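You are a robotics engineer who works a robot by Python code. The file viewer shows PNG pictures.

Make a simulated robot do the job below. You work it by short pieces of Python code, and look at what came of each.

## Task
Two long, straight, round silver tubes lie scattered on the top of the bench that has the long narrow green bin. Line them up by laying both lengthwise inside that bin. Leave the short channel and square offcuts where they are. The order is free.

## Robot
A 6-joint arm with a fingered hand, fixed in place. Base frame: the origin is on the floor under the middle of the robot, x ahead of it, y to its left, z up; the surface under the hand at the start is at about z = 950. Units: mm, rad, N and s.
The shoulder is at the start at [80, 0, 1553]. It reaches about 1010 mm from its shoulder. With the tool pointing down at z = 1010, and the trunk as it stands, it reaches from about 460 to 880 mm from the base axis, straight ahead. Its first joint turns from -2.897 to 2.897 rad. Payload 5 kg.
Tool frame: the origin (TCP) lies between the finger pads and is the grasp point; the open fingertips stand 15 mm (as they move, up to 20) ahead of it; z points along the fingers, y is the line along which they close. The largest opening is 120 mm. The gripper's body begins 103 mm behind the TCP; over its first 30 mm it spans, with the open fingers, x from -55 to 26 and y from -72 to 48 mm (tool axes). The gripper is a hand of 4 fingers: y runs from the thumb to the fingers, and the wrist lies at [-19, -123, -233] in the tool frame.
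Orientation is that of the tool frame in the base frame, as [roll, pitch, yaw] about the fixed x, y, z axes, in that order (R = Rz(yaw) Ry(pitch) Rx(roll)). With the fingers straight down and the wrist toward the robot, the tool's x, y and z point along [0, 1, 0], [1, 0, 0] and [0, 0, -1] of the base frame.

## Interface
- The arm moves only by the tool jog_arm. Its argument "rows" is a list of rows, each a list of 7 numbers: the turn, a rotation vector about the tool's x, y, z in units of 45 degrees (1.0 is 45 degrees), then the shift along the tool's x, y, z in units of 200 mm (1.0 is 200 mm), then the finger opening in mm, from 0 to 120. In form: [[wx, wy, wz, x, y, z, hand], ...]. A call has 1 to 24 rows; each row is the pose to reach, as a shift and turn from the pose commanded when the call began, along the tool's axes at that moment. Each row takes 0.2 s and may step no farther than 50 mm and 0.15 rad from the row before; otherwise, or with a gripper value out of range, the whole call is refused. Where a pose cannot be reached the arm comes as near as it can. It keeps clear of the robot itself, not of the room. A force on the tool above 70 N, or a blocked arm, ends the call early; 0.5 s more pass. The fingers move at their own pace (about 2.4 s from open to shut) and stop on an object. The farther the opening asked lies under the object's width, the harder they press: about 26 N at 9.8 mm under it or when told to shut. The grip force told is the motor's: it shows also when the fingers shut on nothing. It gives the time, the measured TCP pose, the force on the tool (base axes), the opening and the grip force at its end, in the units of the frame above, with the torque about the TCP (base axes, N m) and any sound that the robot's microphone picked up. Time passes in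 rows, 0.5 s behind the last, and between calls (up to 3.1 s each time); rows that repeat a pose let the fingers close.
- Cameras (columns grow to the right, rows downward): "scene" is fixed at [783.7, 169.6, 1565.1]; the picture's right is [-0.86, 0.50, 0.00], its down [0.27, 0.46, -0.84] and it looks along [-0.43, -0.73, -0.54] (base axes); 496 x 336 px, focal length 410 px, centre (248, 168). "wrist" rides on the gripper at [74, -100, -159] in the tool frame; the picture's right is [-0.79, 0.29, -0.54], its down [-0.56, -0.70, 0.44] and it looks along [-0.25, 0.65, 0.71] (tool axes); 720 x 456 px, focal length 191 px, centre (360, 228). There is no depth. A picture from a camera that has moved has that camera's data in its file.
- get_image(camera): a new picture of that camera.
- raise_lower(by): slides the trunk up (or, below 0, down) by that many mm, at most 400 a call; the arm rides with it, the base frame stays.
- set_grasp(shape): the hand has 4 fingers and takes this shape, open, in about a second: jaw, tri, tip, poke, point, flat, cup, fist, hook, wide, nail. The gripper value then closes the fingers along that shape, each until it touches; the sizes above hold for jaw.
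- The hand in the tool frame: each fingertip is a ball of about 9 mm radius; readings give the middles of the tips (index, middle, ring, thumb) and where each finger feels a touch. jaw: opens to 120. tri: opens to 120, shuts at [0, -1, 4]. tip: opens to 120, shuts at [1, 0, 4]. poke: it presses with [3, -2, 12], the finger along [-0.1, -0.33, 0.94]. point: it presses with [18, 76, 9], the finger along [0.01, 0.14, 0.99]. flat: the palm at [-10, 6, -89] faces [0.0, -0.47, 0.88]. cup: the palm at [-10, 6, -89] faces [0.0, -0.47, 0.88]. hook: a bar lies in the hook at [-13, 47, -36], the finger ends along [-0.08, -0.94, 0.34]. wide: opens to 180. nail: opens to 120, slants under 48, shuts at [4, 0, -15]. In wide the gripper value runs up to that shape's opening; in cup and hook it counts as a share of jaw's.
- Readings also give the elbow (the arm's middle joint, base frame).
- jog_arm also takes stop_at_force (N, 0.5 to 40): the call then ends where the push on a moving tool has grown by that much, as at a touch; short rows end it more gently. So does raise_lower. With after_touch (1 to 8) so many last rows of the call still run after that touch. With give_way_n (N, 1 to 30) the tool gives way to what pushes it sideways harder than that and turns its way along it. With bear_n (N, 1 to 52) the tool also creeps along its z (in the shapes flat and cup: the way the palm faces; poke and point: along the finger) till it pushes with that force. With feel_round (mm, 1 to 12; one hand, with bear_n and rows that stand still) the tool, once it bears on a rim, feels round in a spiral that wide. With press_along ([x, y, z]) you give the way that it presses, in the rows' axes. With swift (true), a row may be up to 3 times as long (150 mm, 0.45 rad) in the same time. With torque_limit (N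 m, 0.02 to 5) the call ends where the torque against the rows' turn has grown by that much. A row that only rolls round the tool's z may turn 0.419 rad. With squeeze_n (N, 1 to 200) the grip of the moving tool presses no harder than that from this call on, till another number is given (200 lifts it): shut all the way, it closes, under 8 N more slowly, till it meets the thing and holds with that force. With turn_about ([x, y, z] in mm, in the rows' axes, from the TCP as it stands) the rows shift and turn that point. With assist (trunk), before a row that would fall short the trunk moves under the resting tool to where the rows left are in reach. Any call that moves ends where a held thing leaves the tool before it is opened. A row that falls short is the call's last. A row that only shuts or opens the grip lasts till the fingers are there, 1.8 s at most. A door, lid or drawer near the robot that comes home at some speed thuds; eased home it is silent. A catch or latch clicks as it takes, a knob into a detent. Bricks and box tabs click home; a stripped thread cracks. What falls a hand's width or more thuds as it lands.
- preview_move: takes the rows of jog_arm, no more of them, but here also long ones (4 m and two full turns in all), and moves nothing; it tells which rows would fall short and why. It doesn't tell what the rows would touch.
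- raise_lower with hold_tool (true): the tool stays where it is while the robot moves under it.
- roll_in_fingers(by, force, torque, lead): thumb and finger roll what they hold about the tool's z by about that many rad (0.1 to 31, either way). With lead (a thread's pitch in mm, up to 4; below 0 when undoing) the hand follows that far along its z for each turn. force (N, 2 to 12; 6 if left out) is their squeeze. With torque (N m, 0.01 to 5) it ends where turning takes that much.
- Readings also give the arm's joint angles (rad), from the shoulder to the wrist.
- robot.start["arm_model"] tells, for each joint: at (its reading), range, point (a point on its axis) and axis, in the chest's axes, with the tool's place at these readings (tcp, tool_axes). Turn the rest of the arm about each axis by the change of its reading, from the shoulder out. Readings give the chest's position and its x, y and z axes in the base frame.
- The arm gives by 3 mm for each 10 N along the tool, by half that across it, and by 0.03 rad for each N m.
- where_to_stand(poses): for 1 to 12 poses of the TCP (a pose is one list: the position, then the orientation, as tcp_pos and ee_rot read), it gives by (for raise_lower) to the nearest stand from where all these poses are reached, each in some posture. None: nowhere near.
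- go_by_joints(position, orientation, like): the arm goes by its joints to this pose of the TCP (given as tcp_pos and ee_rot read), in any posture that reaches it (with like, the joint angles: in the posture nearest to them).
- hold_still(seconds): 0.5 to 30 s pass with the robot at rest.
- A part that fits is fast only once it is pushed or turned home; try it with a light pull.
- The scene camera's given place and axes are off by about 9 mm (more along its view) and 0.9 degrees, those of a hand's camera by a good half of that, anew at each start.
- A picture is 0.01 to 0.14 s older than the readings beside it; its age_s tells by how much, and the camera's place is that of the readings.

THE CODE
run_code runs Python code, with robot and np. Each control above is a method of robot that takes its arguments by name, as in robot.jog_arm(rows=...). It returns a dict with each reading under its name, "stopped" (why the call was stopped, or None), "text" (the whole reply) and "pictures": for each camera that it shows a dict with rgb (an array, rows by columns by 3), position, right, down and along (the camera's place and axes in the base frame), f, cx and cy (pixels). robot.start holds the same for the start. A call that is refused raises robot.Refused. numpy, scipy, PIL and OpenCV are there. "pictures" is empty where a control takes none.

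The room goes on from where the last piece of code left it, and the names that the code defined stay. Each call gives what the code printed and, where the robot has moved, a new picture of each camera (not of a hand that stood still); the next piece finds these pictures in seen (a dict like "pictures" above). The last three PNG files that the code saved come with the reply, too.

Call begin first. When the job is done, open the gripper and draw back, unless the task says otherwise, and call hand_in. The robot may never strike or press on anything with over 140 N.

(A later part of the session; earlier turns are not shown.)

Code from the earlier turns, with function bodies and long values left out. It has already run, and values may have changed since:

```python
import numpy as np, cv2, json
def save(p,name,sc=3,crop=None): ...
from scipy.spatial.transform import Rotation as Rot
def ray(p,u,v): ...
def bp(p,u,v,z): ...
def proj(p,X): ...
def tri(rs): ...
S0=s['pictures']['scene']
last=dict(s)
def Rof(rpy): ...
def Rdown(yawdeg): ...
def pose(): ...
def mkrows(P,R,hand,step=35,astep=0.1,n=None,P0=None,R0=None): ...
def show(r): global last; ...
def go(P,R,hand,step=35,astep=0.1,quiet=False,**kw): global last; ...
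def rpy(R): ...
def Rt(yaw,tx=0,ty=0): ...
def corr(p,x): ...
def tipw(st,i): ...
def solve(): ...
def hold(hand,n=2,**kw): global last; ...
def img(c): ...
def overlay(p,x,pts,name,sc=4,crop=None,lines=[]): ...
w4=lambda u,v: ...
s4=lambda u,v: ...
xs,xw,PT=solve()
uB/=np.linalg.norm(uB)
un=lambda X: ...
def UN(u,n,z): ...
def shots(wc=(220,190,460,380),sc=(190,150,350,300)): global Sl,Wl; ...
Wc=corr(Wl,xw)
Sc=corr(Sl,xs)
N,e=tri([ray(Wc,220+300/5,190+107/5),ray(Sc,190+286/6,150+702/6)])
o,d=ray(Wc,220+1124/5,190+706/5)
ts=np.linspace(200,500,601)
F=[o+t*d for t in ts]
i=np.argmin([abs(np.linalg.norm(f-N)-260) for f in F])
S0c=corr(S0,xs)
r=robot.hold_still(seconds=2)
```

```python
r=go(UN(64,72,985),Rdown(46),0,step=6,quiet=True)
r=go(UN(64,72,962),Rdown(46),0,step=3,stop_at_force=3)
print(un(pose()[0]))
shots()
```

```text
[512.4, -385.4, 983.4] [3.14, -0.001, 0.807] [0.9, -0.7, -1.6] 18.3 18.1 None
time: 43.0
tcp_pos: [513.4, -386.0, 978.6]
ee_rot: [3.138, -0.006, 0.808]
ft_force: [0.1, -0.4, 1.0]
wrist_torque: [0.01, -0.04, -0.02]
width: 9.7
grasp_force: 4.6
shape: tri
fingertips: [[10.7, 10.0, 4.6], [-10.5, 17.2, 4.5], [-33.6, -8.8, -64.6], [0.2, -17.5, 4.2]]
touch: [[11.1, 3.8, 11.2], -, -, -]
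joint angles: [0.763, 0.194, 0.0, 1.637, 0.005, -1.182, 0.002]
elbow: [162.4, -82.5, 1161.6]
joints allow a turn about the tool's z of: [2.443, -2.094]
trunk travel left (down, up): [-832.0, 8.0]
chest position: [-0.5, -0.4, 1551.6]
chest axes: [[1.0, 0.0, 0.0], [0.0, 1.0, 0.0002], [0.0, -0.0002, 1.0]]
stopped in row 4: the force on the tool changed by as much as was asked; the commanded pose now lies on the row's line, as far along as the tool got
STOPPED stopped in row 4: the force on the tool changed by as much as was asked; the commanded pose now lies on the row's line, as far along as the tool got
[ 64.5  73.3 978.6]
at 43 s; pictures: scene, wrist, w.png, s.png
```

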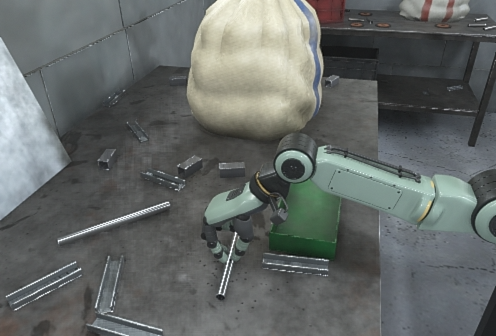

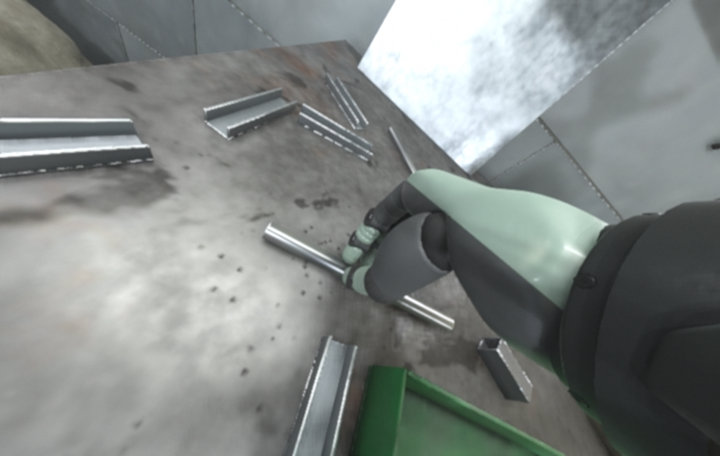

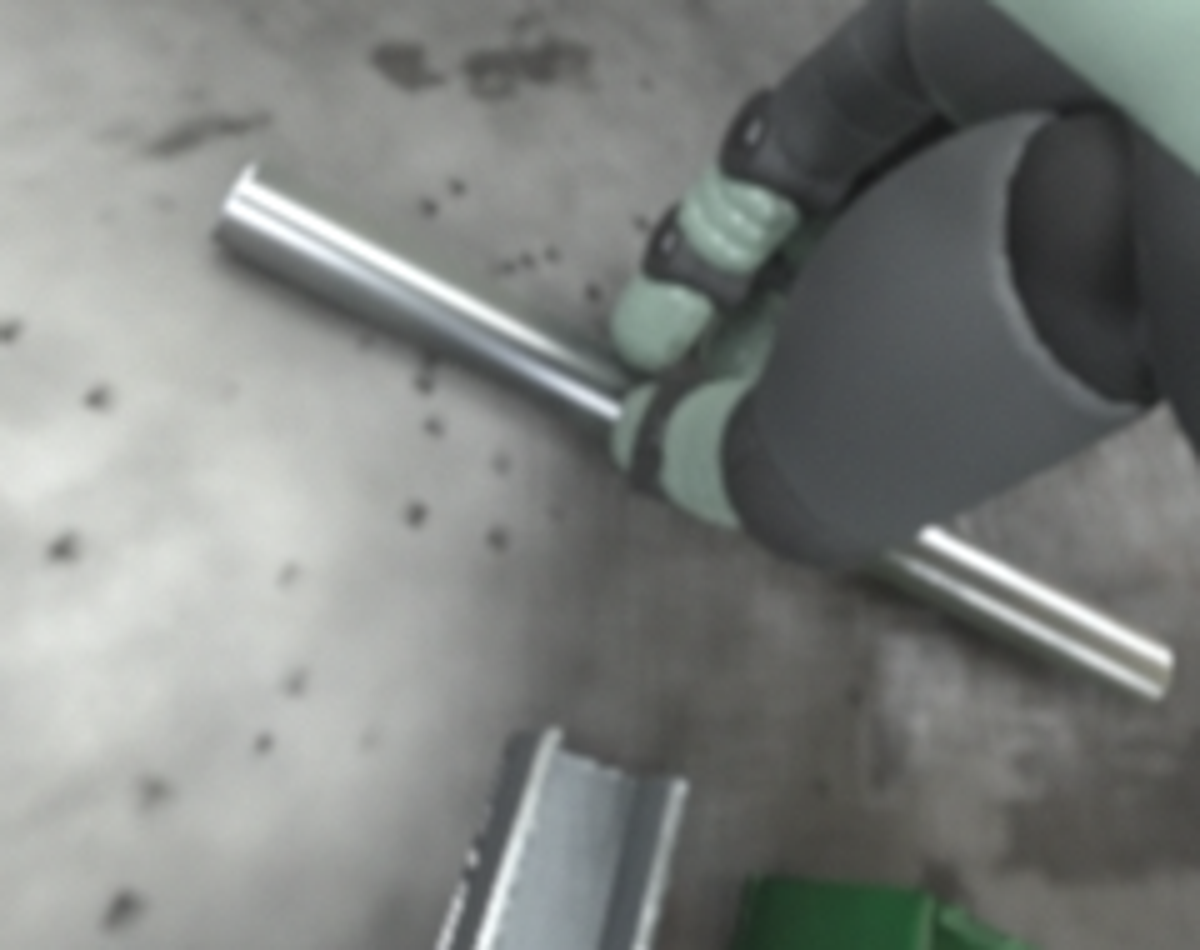

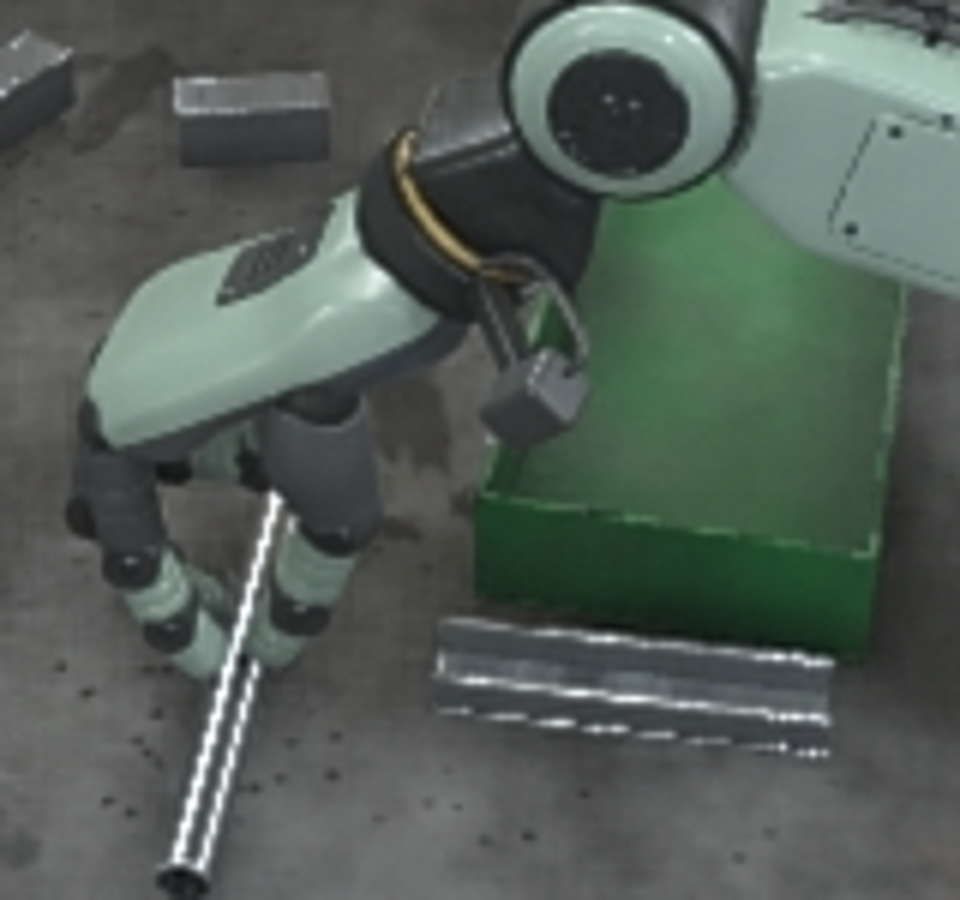

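```python
P,R=pose()
r=go(P+[0,0,10],Rdown(46),10,step=5,quiet=True)
r=go(UN(28,73,1000),Rdown(46),36,step=10,quiet=True)
r=hold(36,3)
shots(wc=(200,170,480,380),sc=(180,150,340,320))
```

```text
[513.1, -384.7, 988.9] [-3.137, -0.003, 0.798] [-0.2, -0.3, 0.8] 11.5 0.1 None
[487.0, -412.6, 999.1] [3.141, 0.004, 0.81] [0.1, 0.7, -0.6] 36.5 0.1 None
at 46 s; pictures: scene, wrist, w.png, s.png
```

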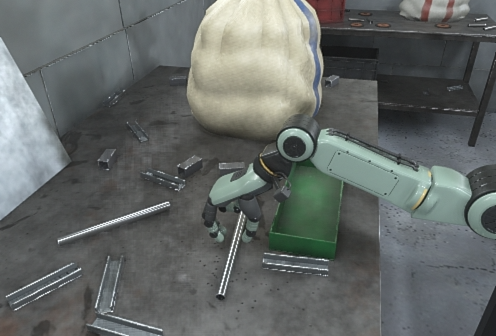

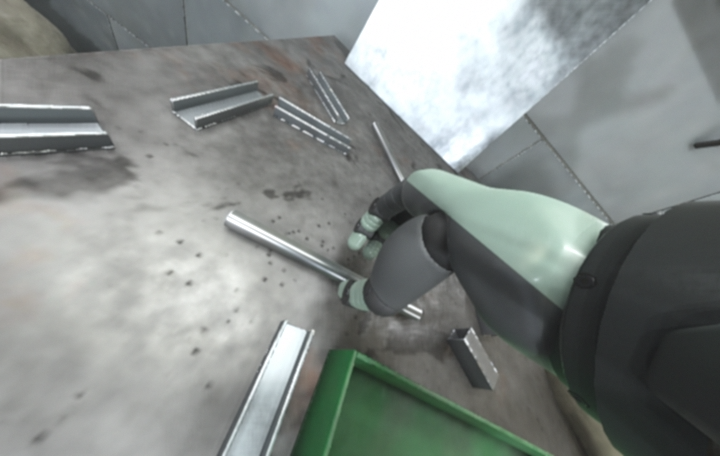

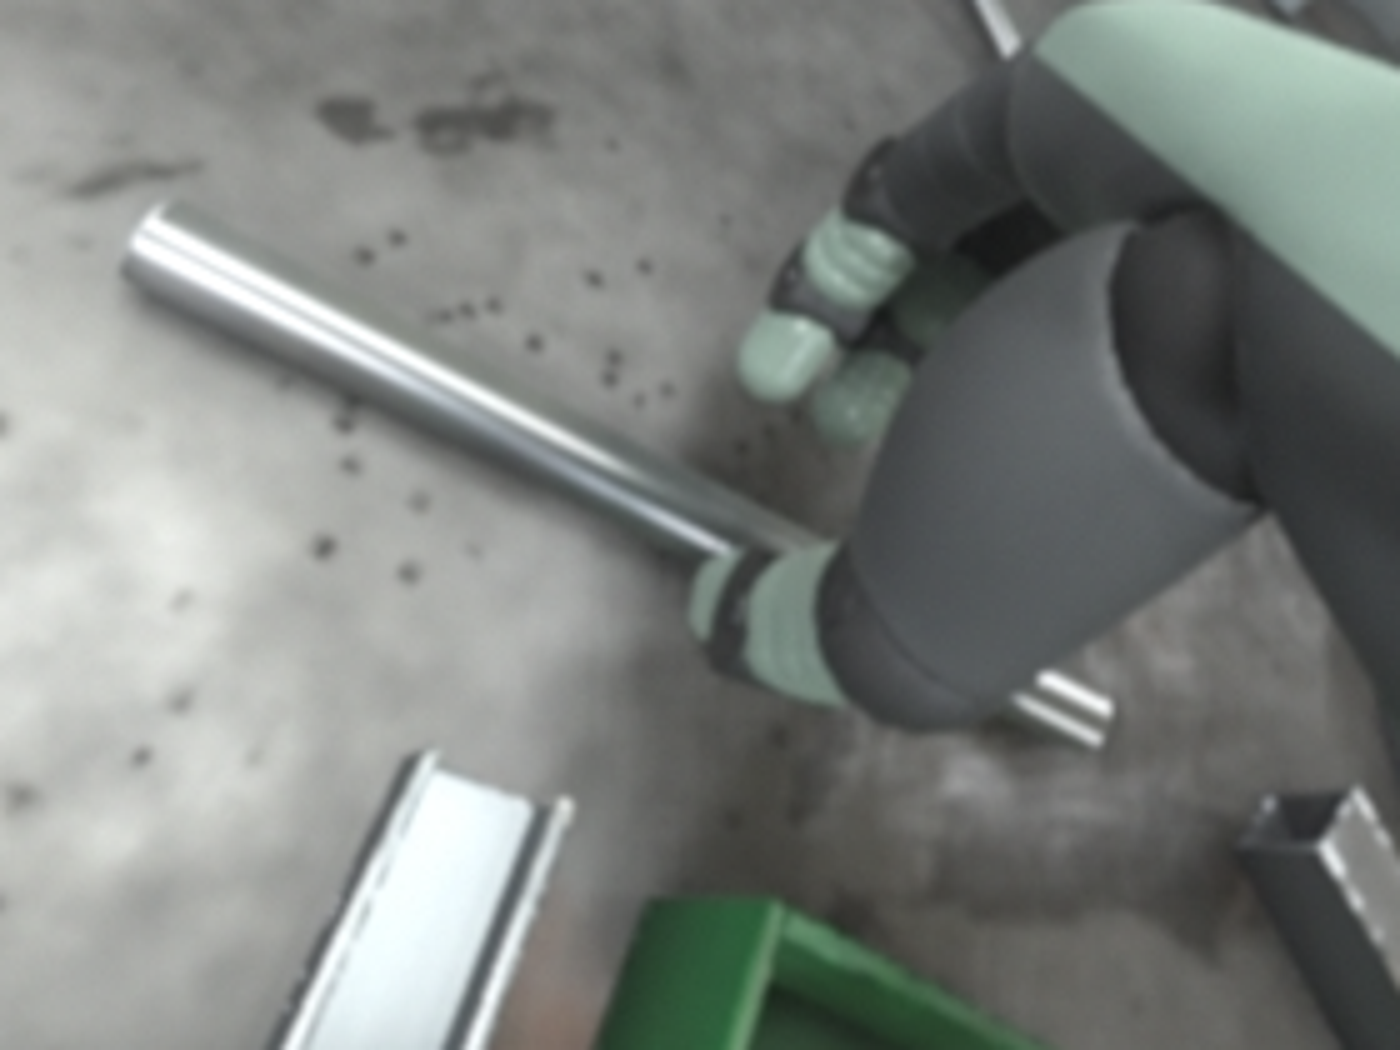

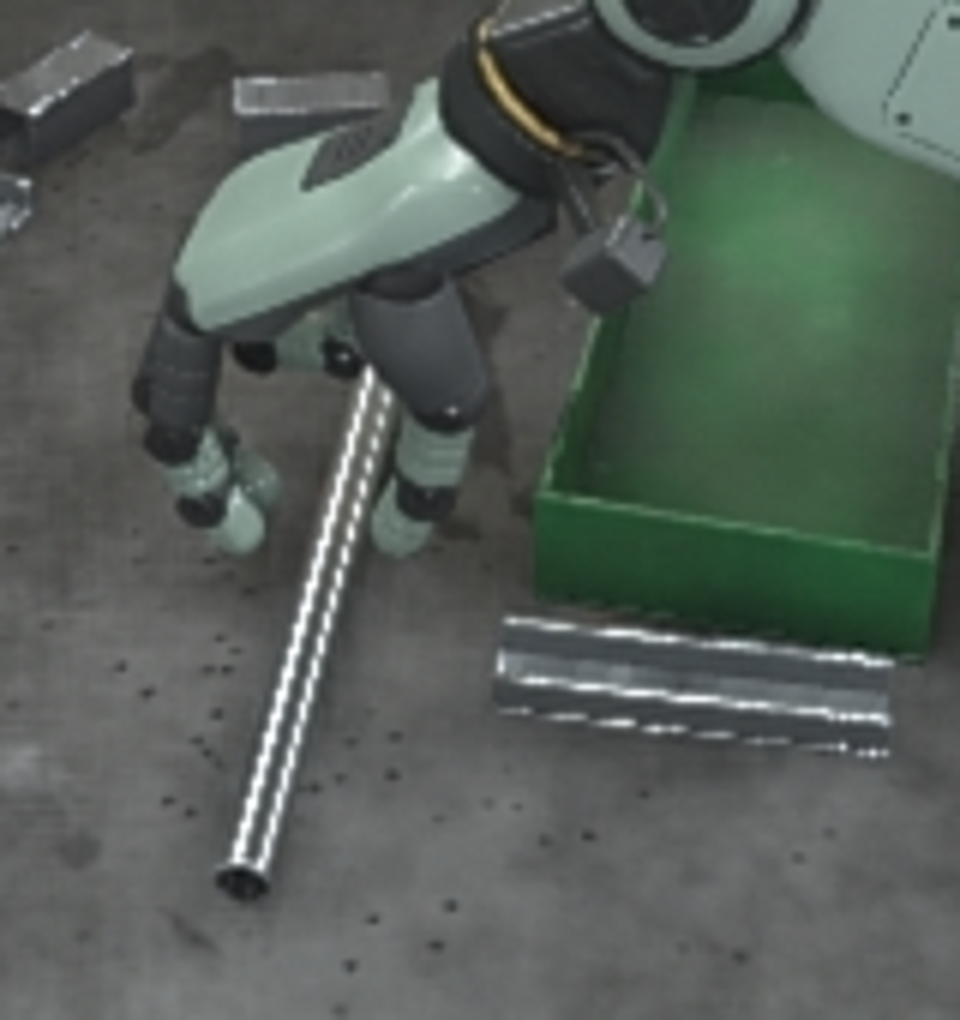

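```python
Wc=corr(Wl,xw);Sc=corr(Sl,xs)
N,e=tri([ray(Wc,200+147/5,170+236/5),ray(Sc,180+243/6,150+882/6)]);print(un(N),e)
F=bp(Wc,200+1108/5,170+724/5,N[2]);print(un(F),np.linalg.norm(N-F))
C=(N+F)/2;yaw=np.degrees(np.arctan2(*(N-F)[[1,0]]));print(un(C),yaw)
r=go([C[0],C[1],975],Rdown(yaw),30,step=8,quiet=True,stop_at_force=3)
r=go([C[0],C[1],960],Rdown(yaw),30,step=3,stop_at_force=2.5)
print(un(pose()[0]))
shots(wc=(200,170,480,380),sc=(180,150,340,320))
```

```text
[158.   58.9 959.2] [1.1, 1.1]
[-106.9   86.1  959.2] 266.3019208206396
[ 25.6  72.5 959.2] 50.57355436881309
[485.2, -413.4, 976.3] [3.14, 0.005, 0.878] [-0.2, -0.9, -0.5] 28.4 0.1 None
time: 49.1
tcp_pos: [484.8, -411.7, 966.1]
ee_rot: [3.141, -0.006, 0.88]
ft_force: [-0.5, -0.8, -0.1]
wrist_torque: [0.01, -0.01, 0.02]
width: 28.6
grasp_force: 0.1
shape: tri
fingertips: [[11.2, 24.1, 5.1], [-10.9, 24.2, 4.9], [-33.4, -7.9, -66.1], [0.3, -25.8, 4.0]]
joint angles: [0.866, 0.201, 0.0, 1.592, 0.119, -1.157, -0.183]
elbow: [157.9, -90.6, 1162.4]
joints allow a turn about the tool's z of: [2.443, -1.92]
trunk travel left (down, up): [-832.0, 8.0]
chest position: [-0.6, -0.2, 1551.6]
chest axes: [[1.0, 0.0, 0.0], [0.0, 1.0, 0.0], [0.0, 0.0, 1.0]]
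stopped in row 6: the force on the tool changed by as much as was asked; the commanded pose now lies on the row's line, as far along as the tool got
STOPPED stopped in row 6: the force on the tool changed by as much as was asked; the commanded pose now lies on the row's line, as far along as the tool got
[ 26.1  71.5 966.1]
at 49 s; pictures: scene, wrist, w.png, s.png
```

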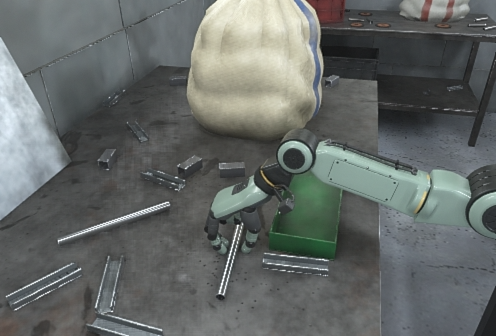

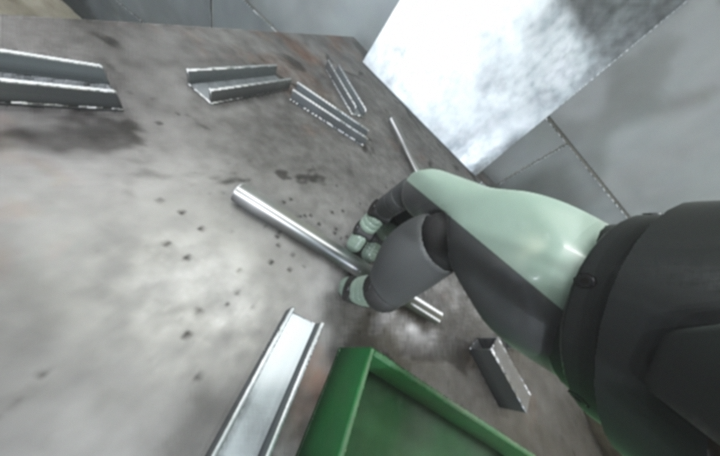

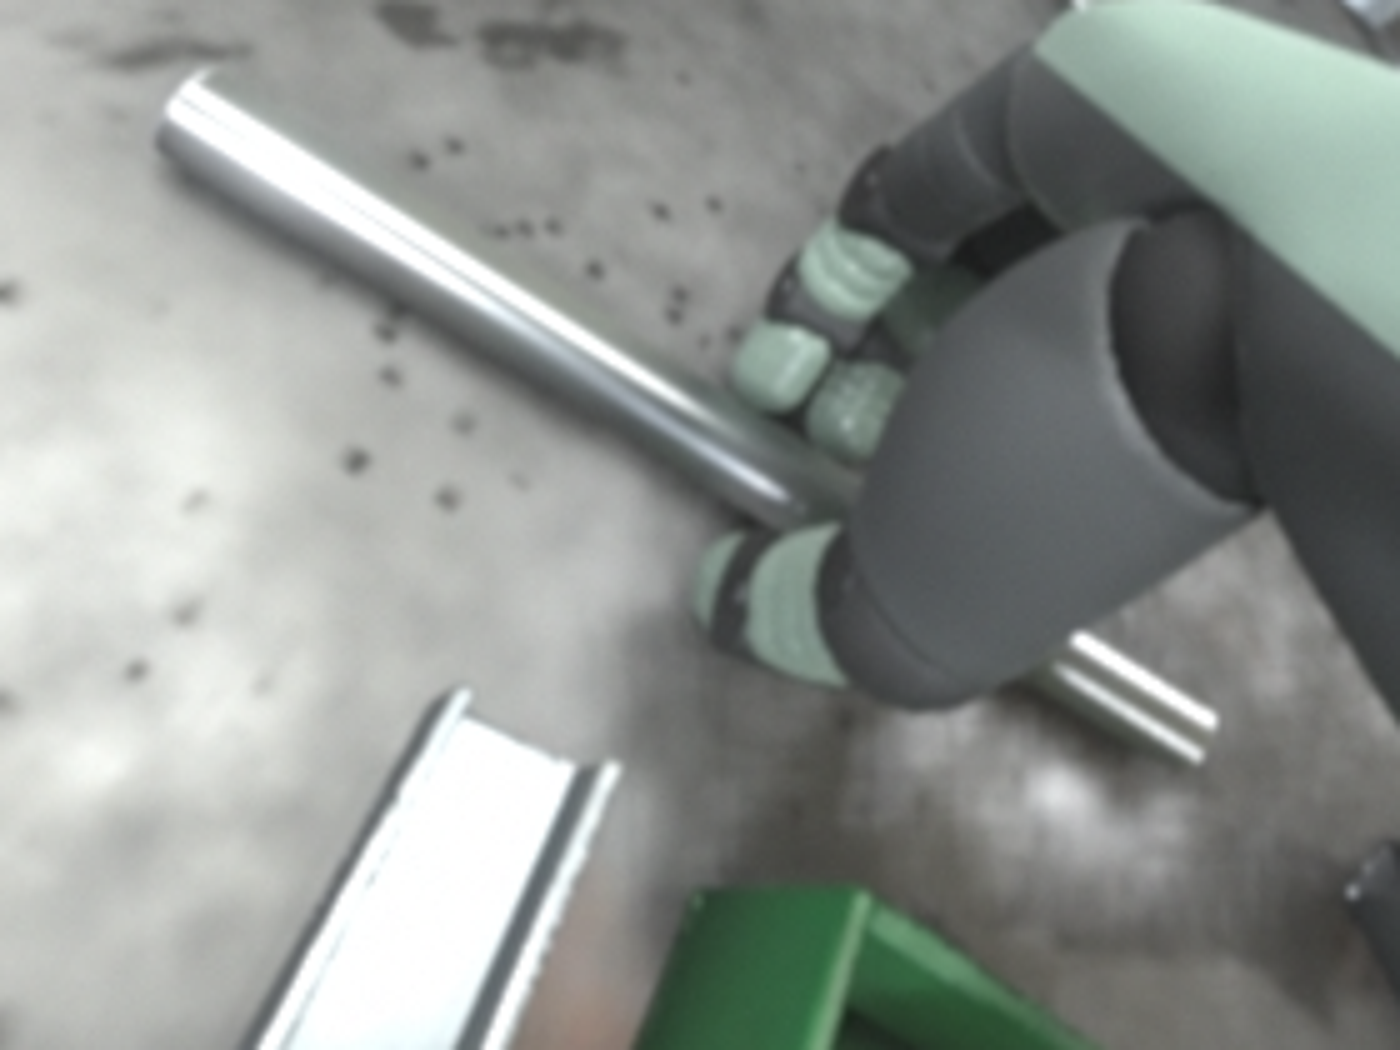

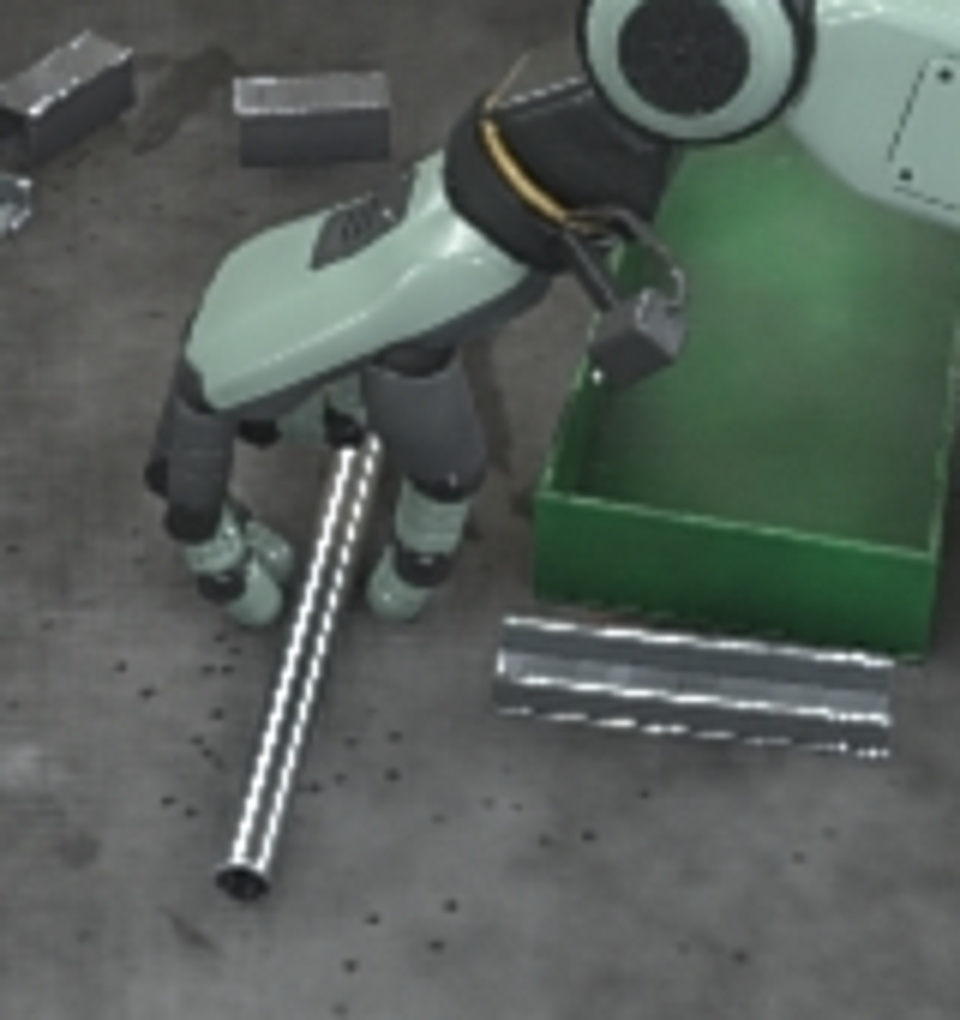

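```python
r=robot.jog_arm(rows=[[0,0,0,0,0,0,23]]*6,bear_n=6);show(r)
r=robot.jog_arm(rows=[[0,0,0,0,0,0,0]]*6,bear_n=6,squeeze_n=14);show(r)
shots(wc=(200,170,480,380),sc=(180,150,340,320))
```

```text
time: 51.0
tcp_pos: [485.1, -413.5, 963.9]
ee_rot: [3.139, -0.006, 0.877]
ft_force: [0.4, -1.3, 6.6]
mean force: [0.08, -0.57, 5.11]
wrist_torque: [0.09, 0.03, 0.02]
width: 22.7
grasp_force: 1.0
shape: tri
fingertips: [[11.6, 18.1, 3.8], [-11.9, 18.8, 4.0], [-32.6, -8.2, -70.2], [0.5, -17.9, 2.4]]
touch: [[9.7, 14.4, 9.4], -, -, [4.0, -18.9, 11.8]]
joint angles: [0.866, 0.201, 0.0, 1.587, 0.119, -1.148, -0.182]
elbow: [157.4, -91.5, 1162.7]
joints allow a turn about the tool's z of: [2.443, -1.92]
trunk travel left (down, up): [-832.0, 8.0]
chest position: [-1.3, 0.0, 1552.7]
chest axes: [[1.0, -0.0001, 0.0005], [0.0001, 1.0, -0.0001], [-0.0005, 0.0001, 1.0]]
time: 52.8
tcp_pos: [485.2, -413.5, 964.0]
ee_rot: [3.14, -0.009, 0.878]
ft_force: [0.7, 0.1, 5.6]
mean force: [1.29, -0.32, 5.85]
wrist_torque: [0.06, 0.04, 0.03]
width: 18.3
grasp_force: 14.4
shape: tri
fingertips: [[10.8, 17.0, 4.6], [-12.5, 17.2, 4.7], [-32.4, -4.6, -78.4], [1.3, -16.1, 3.5]]
touch: [[11.2, 10.9, 5.3], [-11.9, 10.8, 4.2], -, [2.0, -12.2, 6.0]]
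joint angles: [0.866, 0.201, 0.0, 1.587, 0.119, -1.148, -0.183]
elbow: [160.5, -90.9, 1162.1]
joints allow a turn about the tool's z of: [2.443, -1.92]
trunk travel left (down, up): [-832.0, 8.0]
chest position: [-1.0, 0.1, 1552.7]
chest axes: [[1.0, -0.0001, 0.0003], [0.0001, 1.0, -0.0001], [-0.0003, 0.0001, 1.0]]
at 53 s; pictures: scene, wrist, w.png, s.png
```

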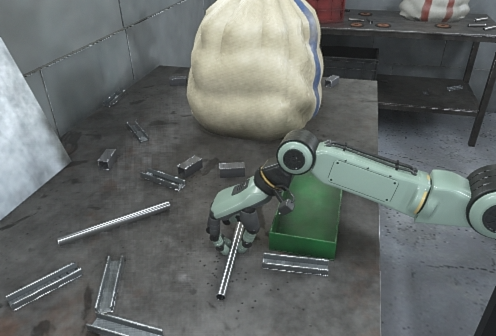

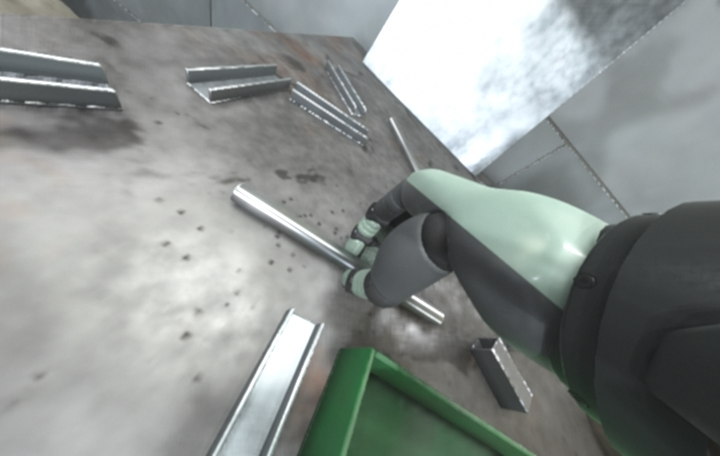

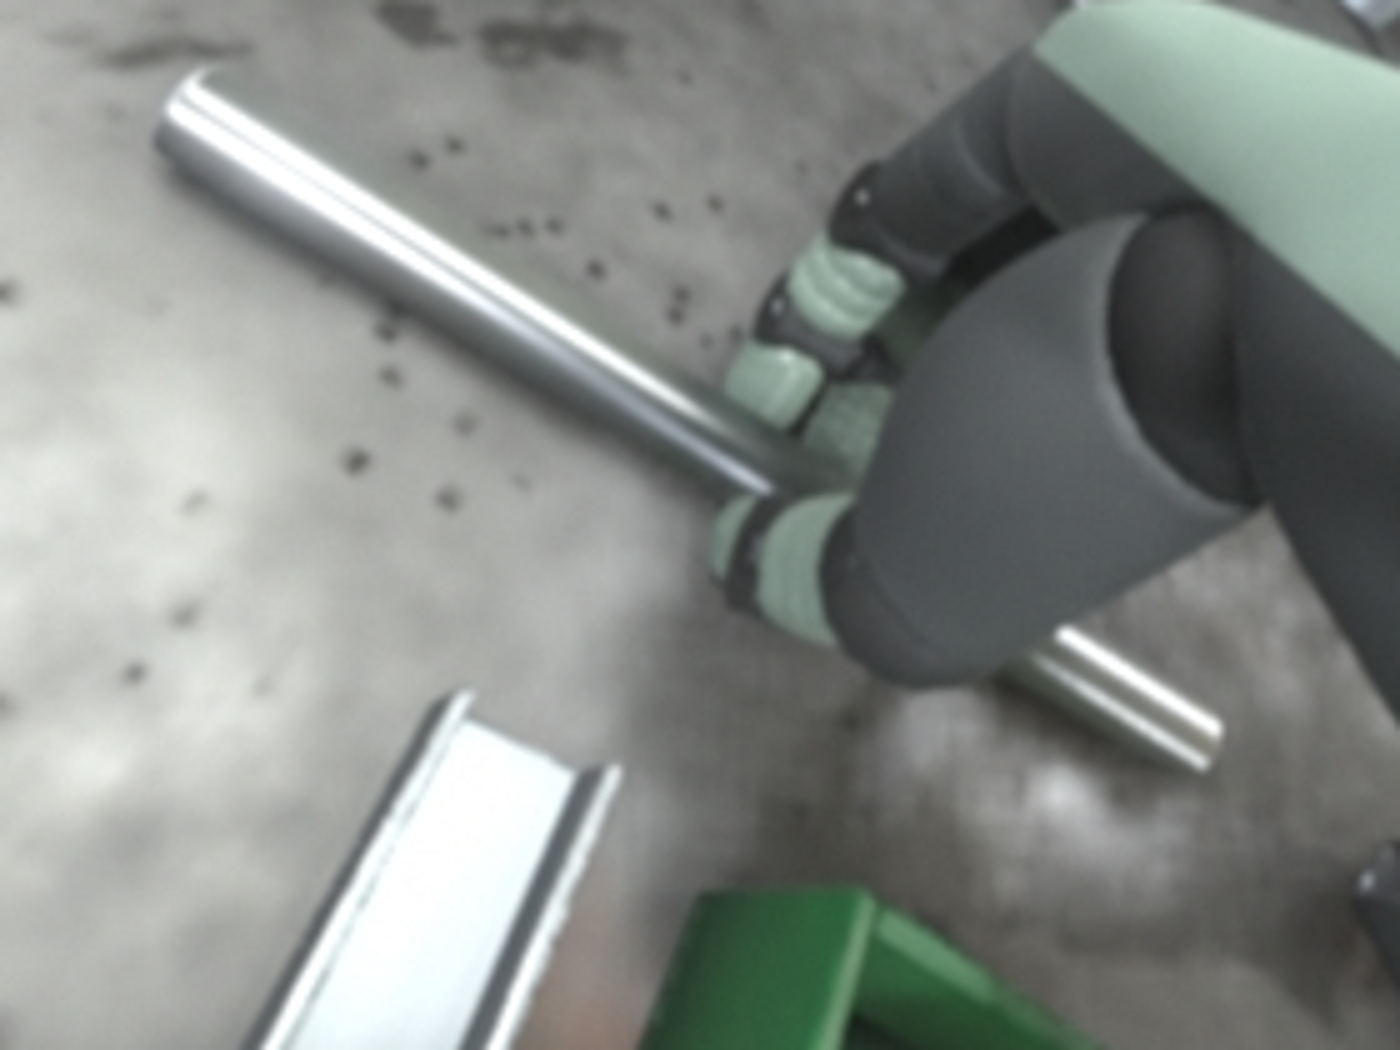

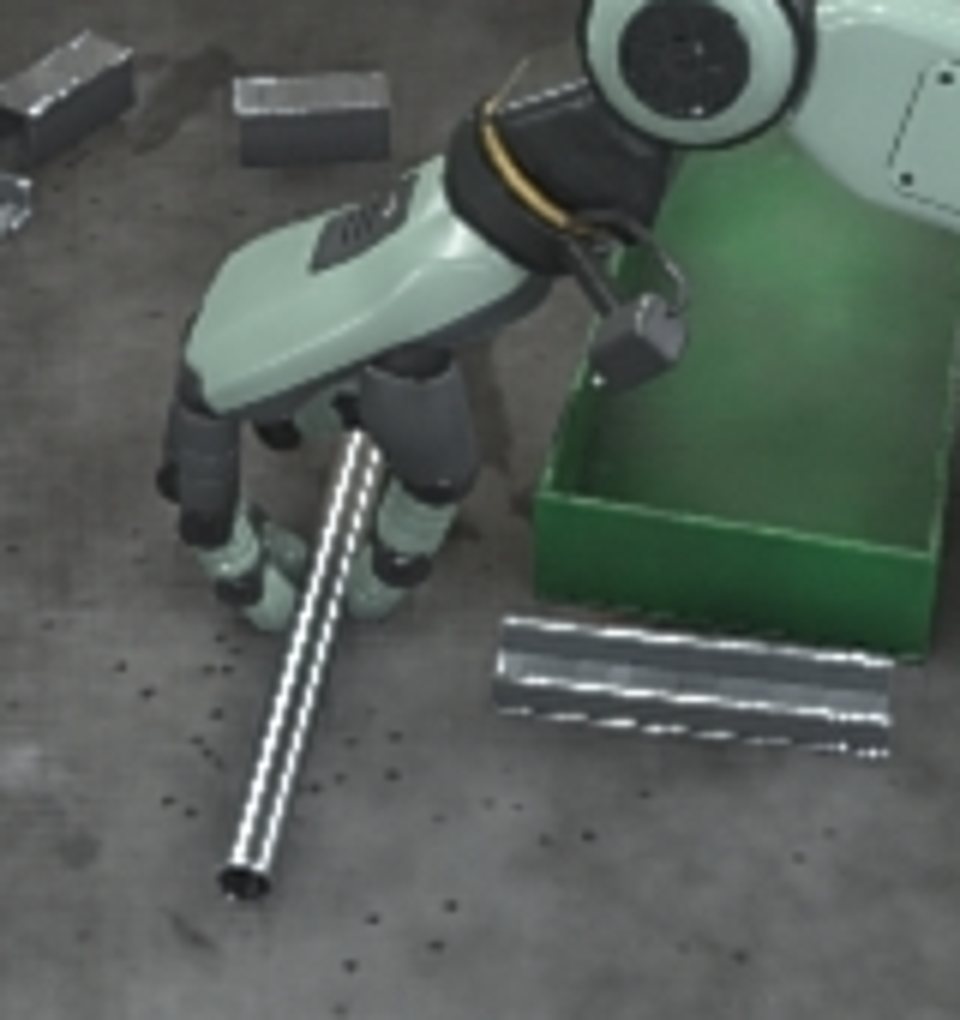

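```python
def brief(r):
    global last
    last=r
    print(r['time'],r['tcp_pos'],'F',r.get('mean force',r['ft_force']),'w',r['width'],r['grasp_force'],'touch',r.get('touch'),r['stopped'])
r=robot.jog_arm(rows=[[0,0,0,0,0,-z/200,0] for z in (2,4,7,10,14)]);brief(r)
ims=[img('wrist')['rgb'][170:340,220:470]]
for i in range(3):
    r=robot.hold_still(seconds=3);brief(r)
    ims.append(img('wrist')['rgb'][170:340,220:470])
print(r['fingertips'])
save(np.vstack([np.hstack(ims[:2]),np.hstack(ims[2:])]),'creep.png',3)
save(img('scene'),'s.png',6,(180,150,340,320))
```

```text
54.1 [484.2, -412.4, 976.4] F [0.0, -0.7, -1.7] w 18.3 13.9 touch [[11.0, 9.9, 4.0], [-12.1, 9.4, 4.0], None, [0.1, -8.7, 2.8]] None
57.1 [484.0, -412.5, 976.7] F [0.01, -0.1, -1.47] w 18.3 13.5 touch [[11.6, 9.6, 3.6], [-12.4, 9.9, 3.4], None, [0.1, -8.9, 2.8]] None
60.1 [484.0, -412.5, 976.7] F [0.06, -0.12, -1.66] w 18.3 14.2 touch [[10.7, 9.8, 4.6], [-12.3, 10.0, 4.1], None, [0.0, -9.1, 2.8]] None
63.1 [484.0, -412.5, 976.7] F [0.08, -0.06, -1.49] w 17.8 14.0 touch [[10.3, 9.9, 4.6], [-10.4, 10.0, 3.0], None, [-0.3, -9.5, 2.9]] None
[[9.6, 15.4, 5.6], [-11.1, 16.6, 4.1], [-32.4, -4.6, -78.4], [-0.5, -16.5, 3.1]]
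at 63 s; pictures: scene, wrist, creep.png, s.png
```

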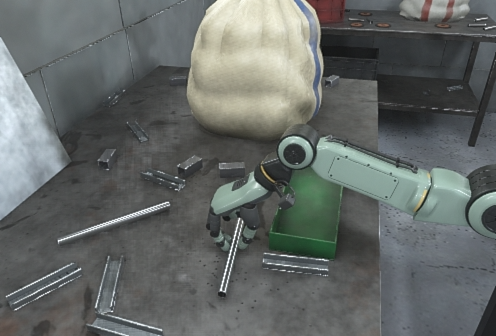

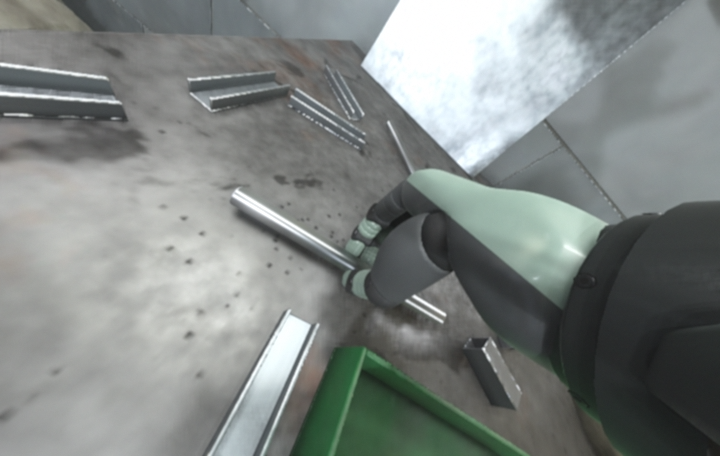

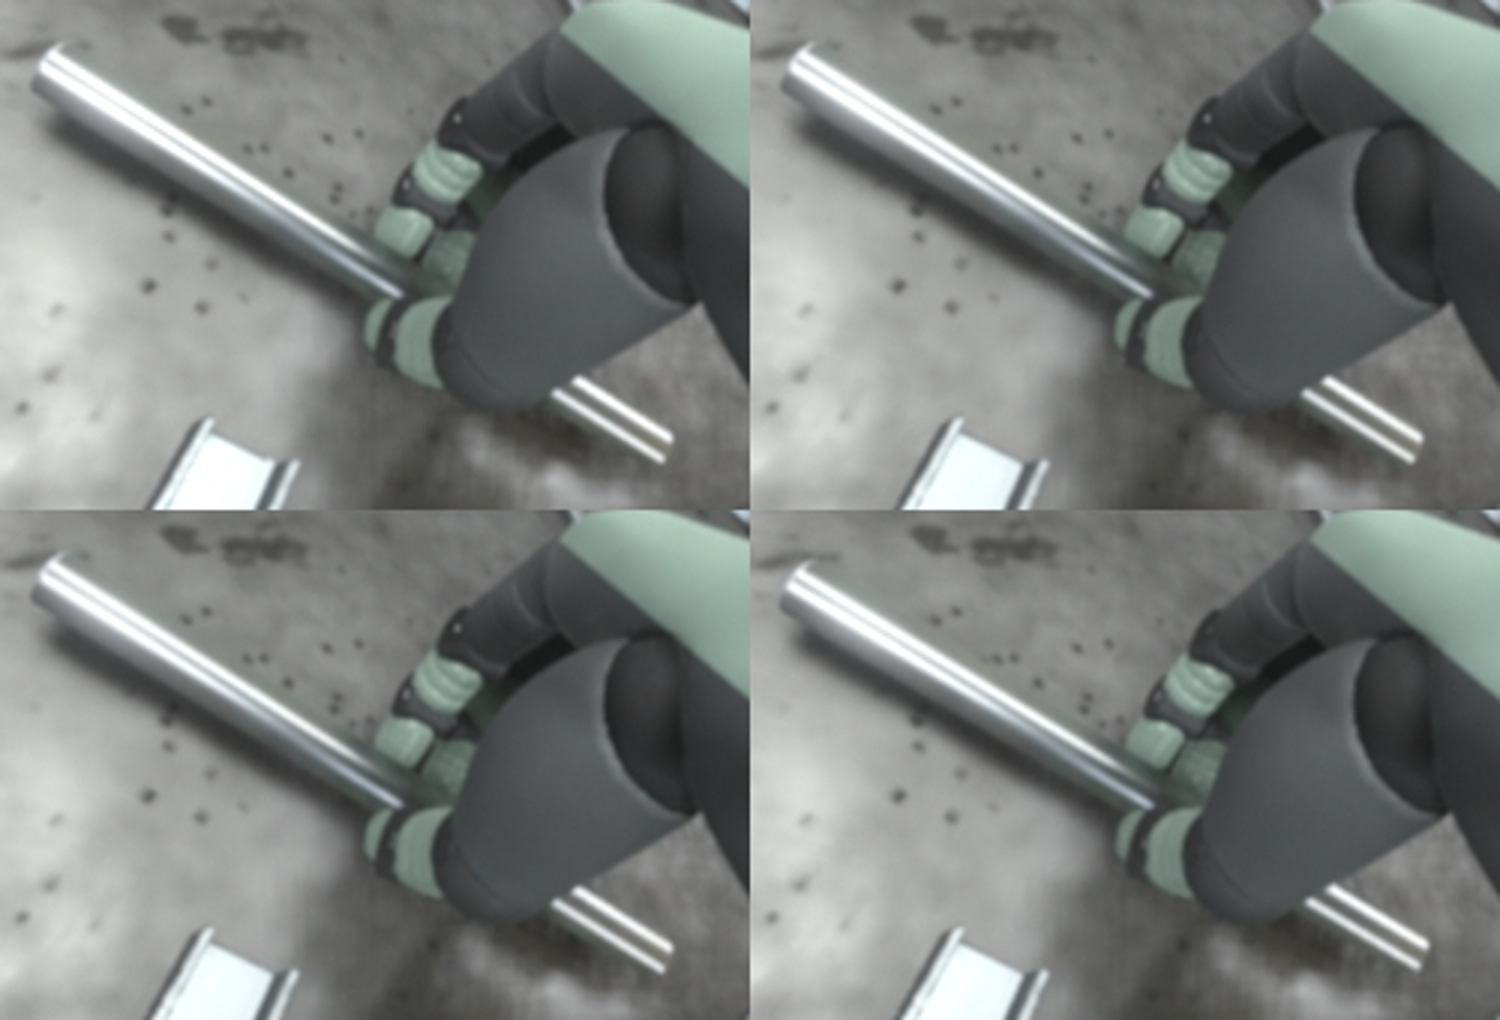

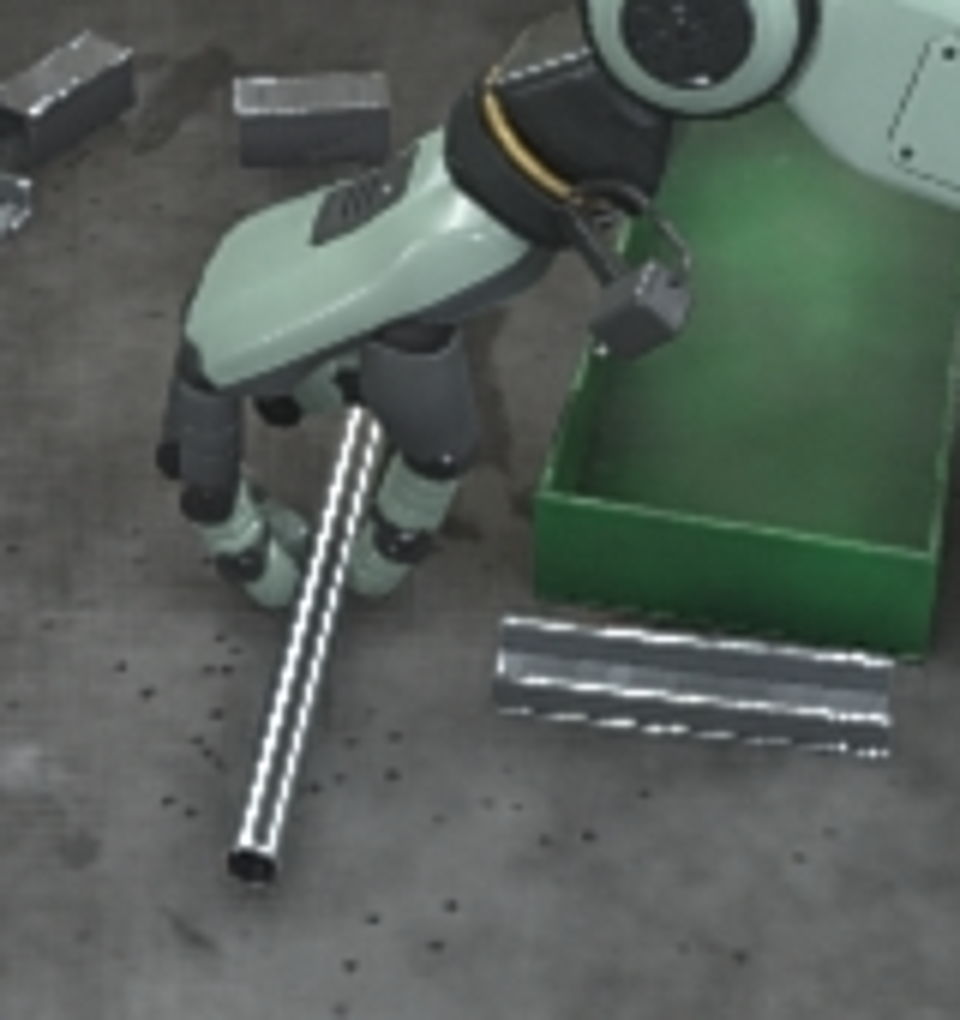

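```python
yB=np.degrees(np.arctan2(uB[1],uB[0]))
def path(way,hand,step=25,astep=0.08):
    P0,R0=pose();rows=[];Pa,Ra=P0,R0
    for P,R in way:
        P=np.array(P,float);w=Rot.from_matrix(Ra.T@R).as_rotvec()
        n=max(1,int(np.ceil(np.linalg.norm(P-Pa)/step)),int(np.ceil(np.linalg.norm(w)/astep)))
        for i in range(1,n+1):
            Pi=Pa+(P-Pa)*i/n;Ri=Ra@Rot.from_rotvec(w*i/n).as_matrix()
            rows.append(list(map(float,np.r_[Rot.from_matrix(R0.T@Ri).as_rotvec()/(np.pi/4),R0.T@(Pi-P0)/200,hand])))
        Pa,Ra=P,R
    return rows
P,R=pose()
rows=path([(P+[0,0,15],R),([P[0],P[1],1032],R),(UN(-180,-83,1032),Rdown(yB)),(UN(-180,-83,1012),Rdown(yB))],0,step=22)
print(len(rows),robot.preview_move(rows=rows)['text'])
r=robot.jog_arm(rows=rows);brief(r);print(un(pose()[0]),r['elbow'])
shots(wc=(150,130,520,420),sc=(230,90,400,280))
```

```text
16 every row is in reach
fingertips at the last pose, as now bent (base frame): [[249.0, -451.0, 1005.0], [235.0, -467.0, 1006.0], [204.0, -467.0, 1088.0], [219.0, -435.0, 1007.0]]
64.2 [484.8, -412.5, 1015.8] F [-0.8, -0.5, 0.6] w 4.2 0.1 touch None stopped in row 4: the held thing left the tool; the commanded pose is now the measured one
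[  25.5   72.  1015.8] [161.2, -94.1, 1165.9]
at 64 s; pictures: scene, wrist, w.png, s.png
```

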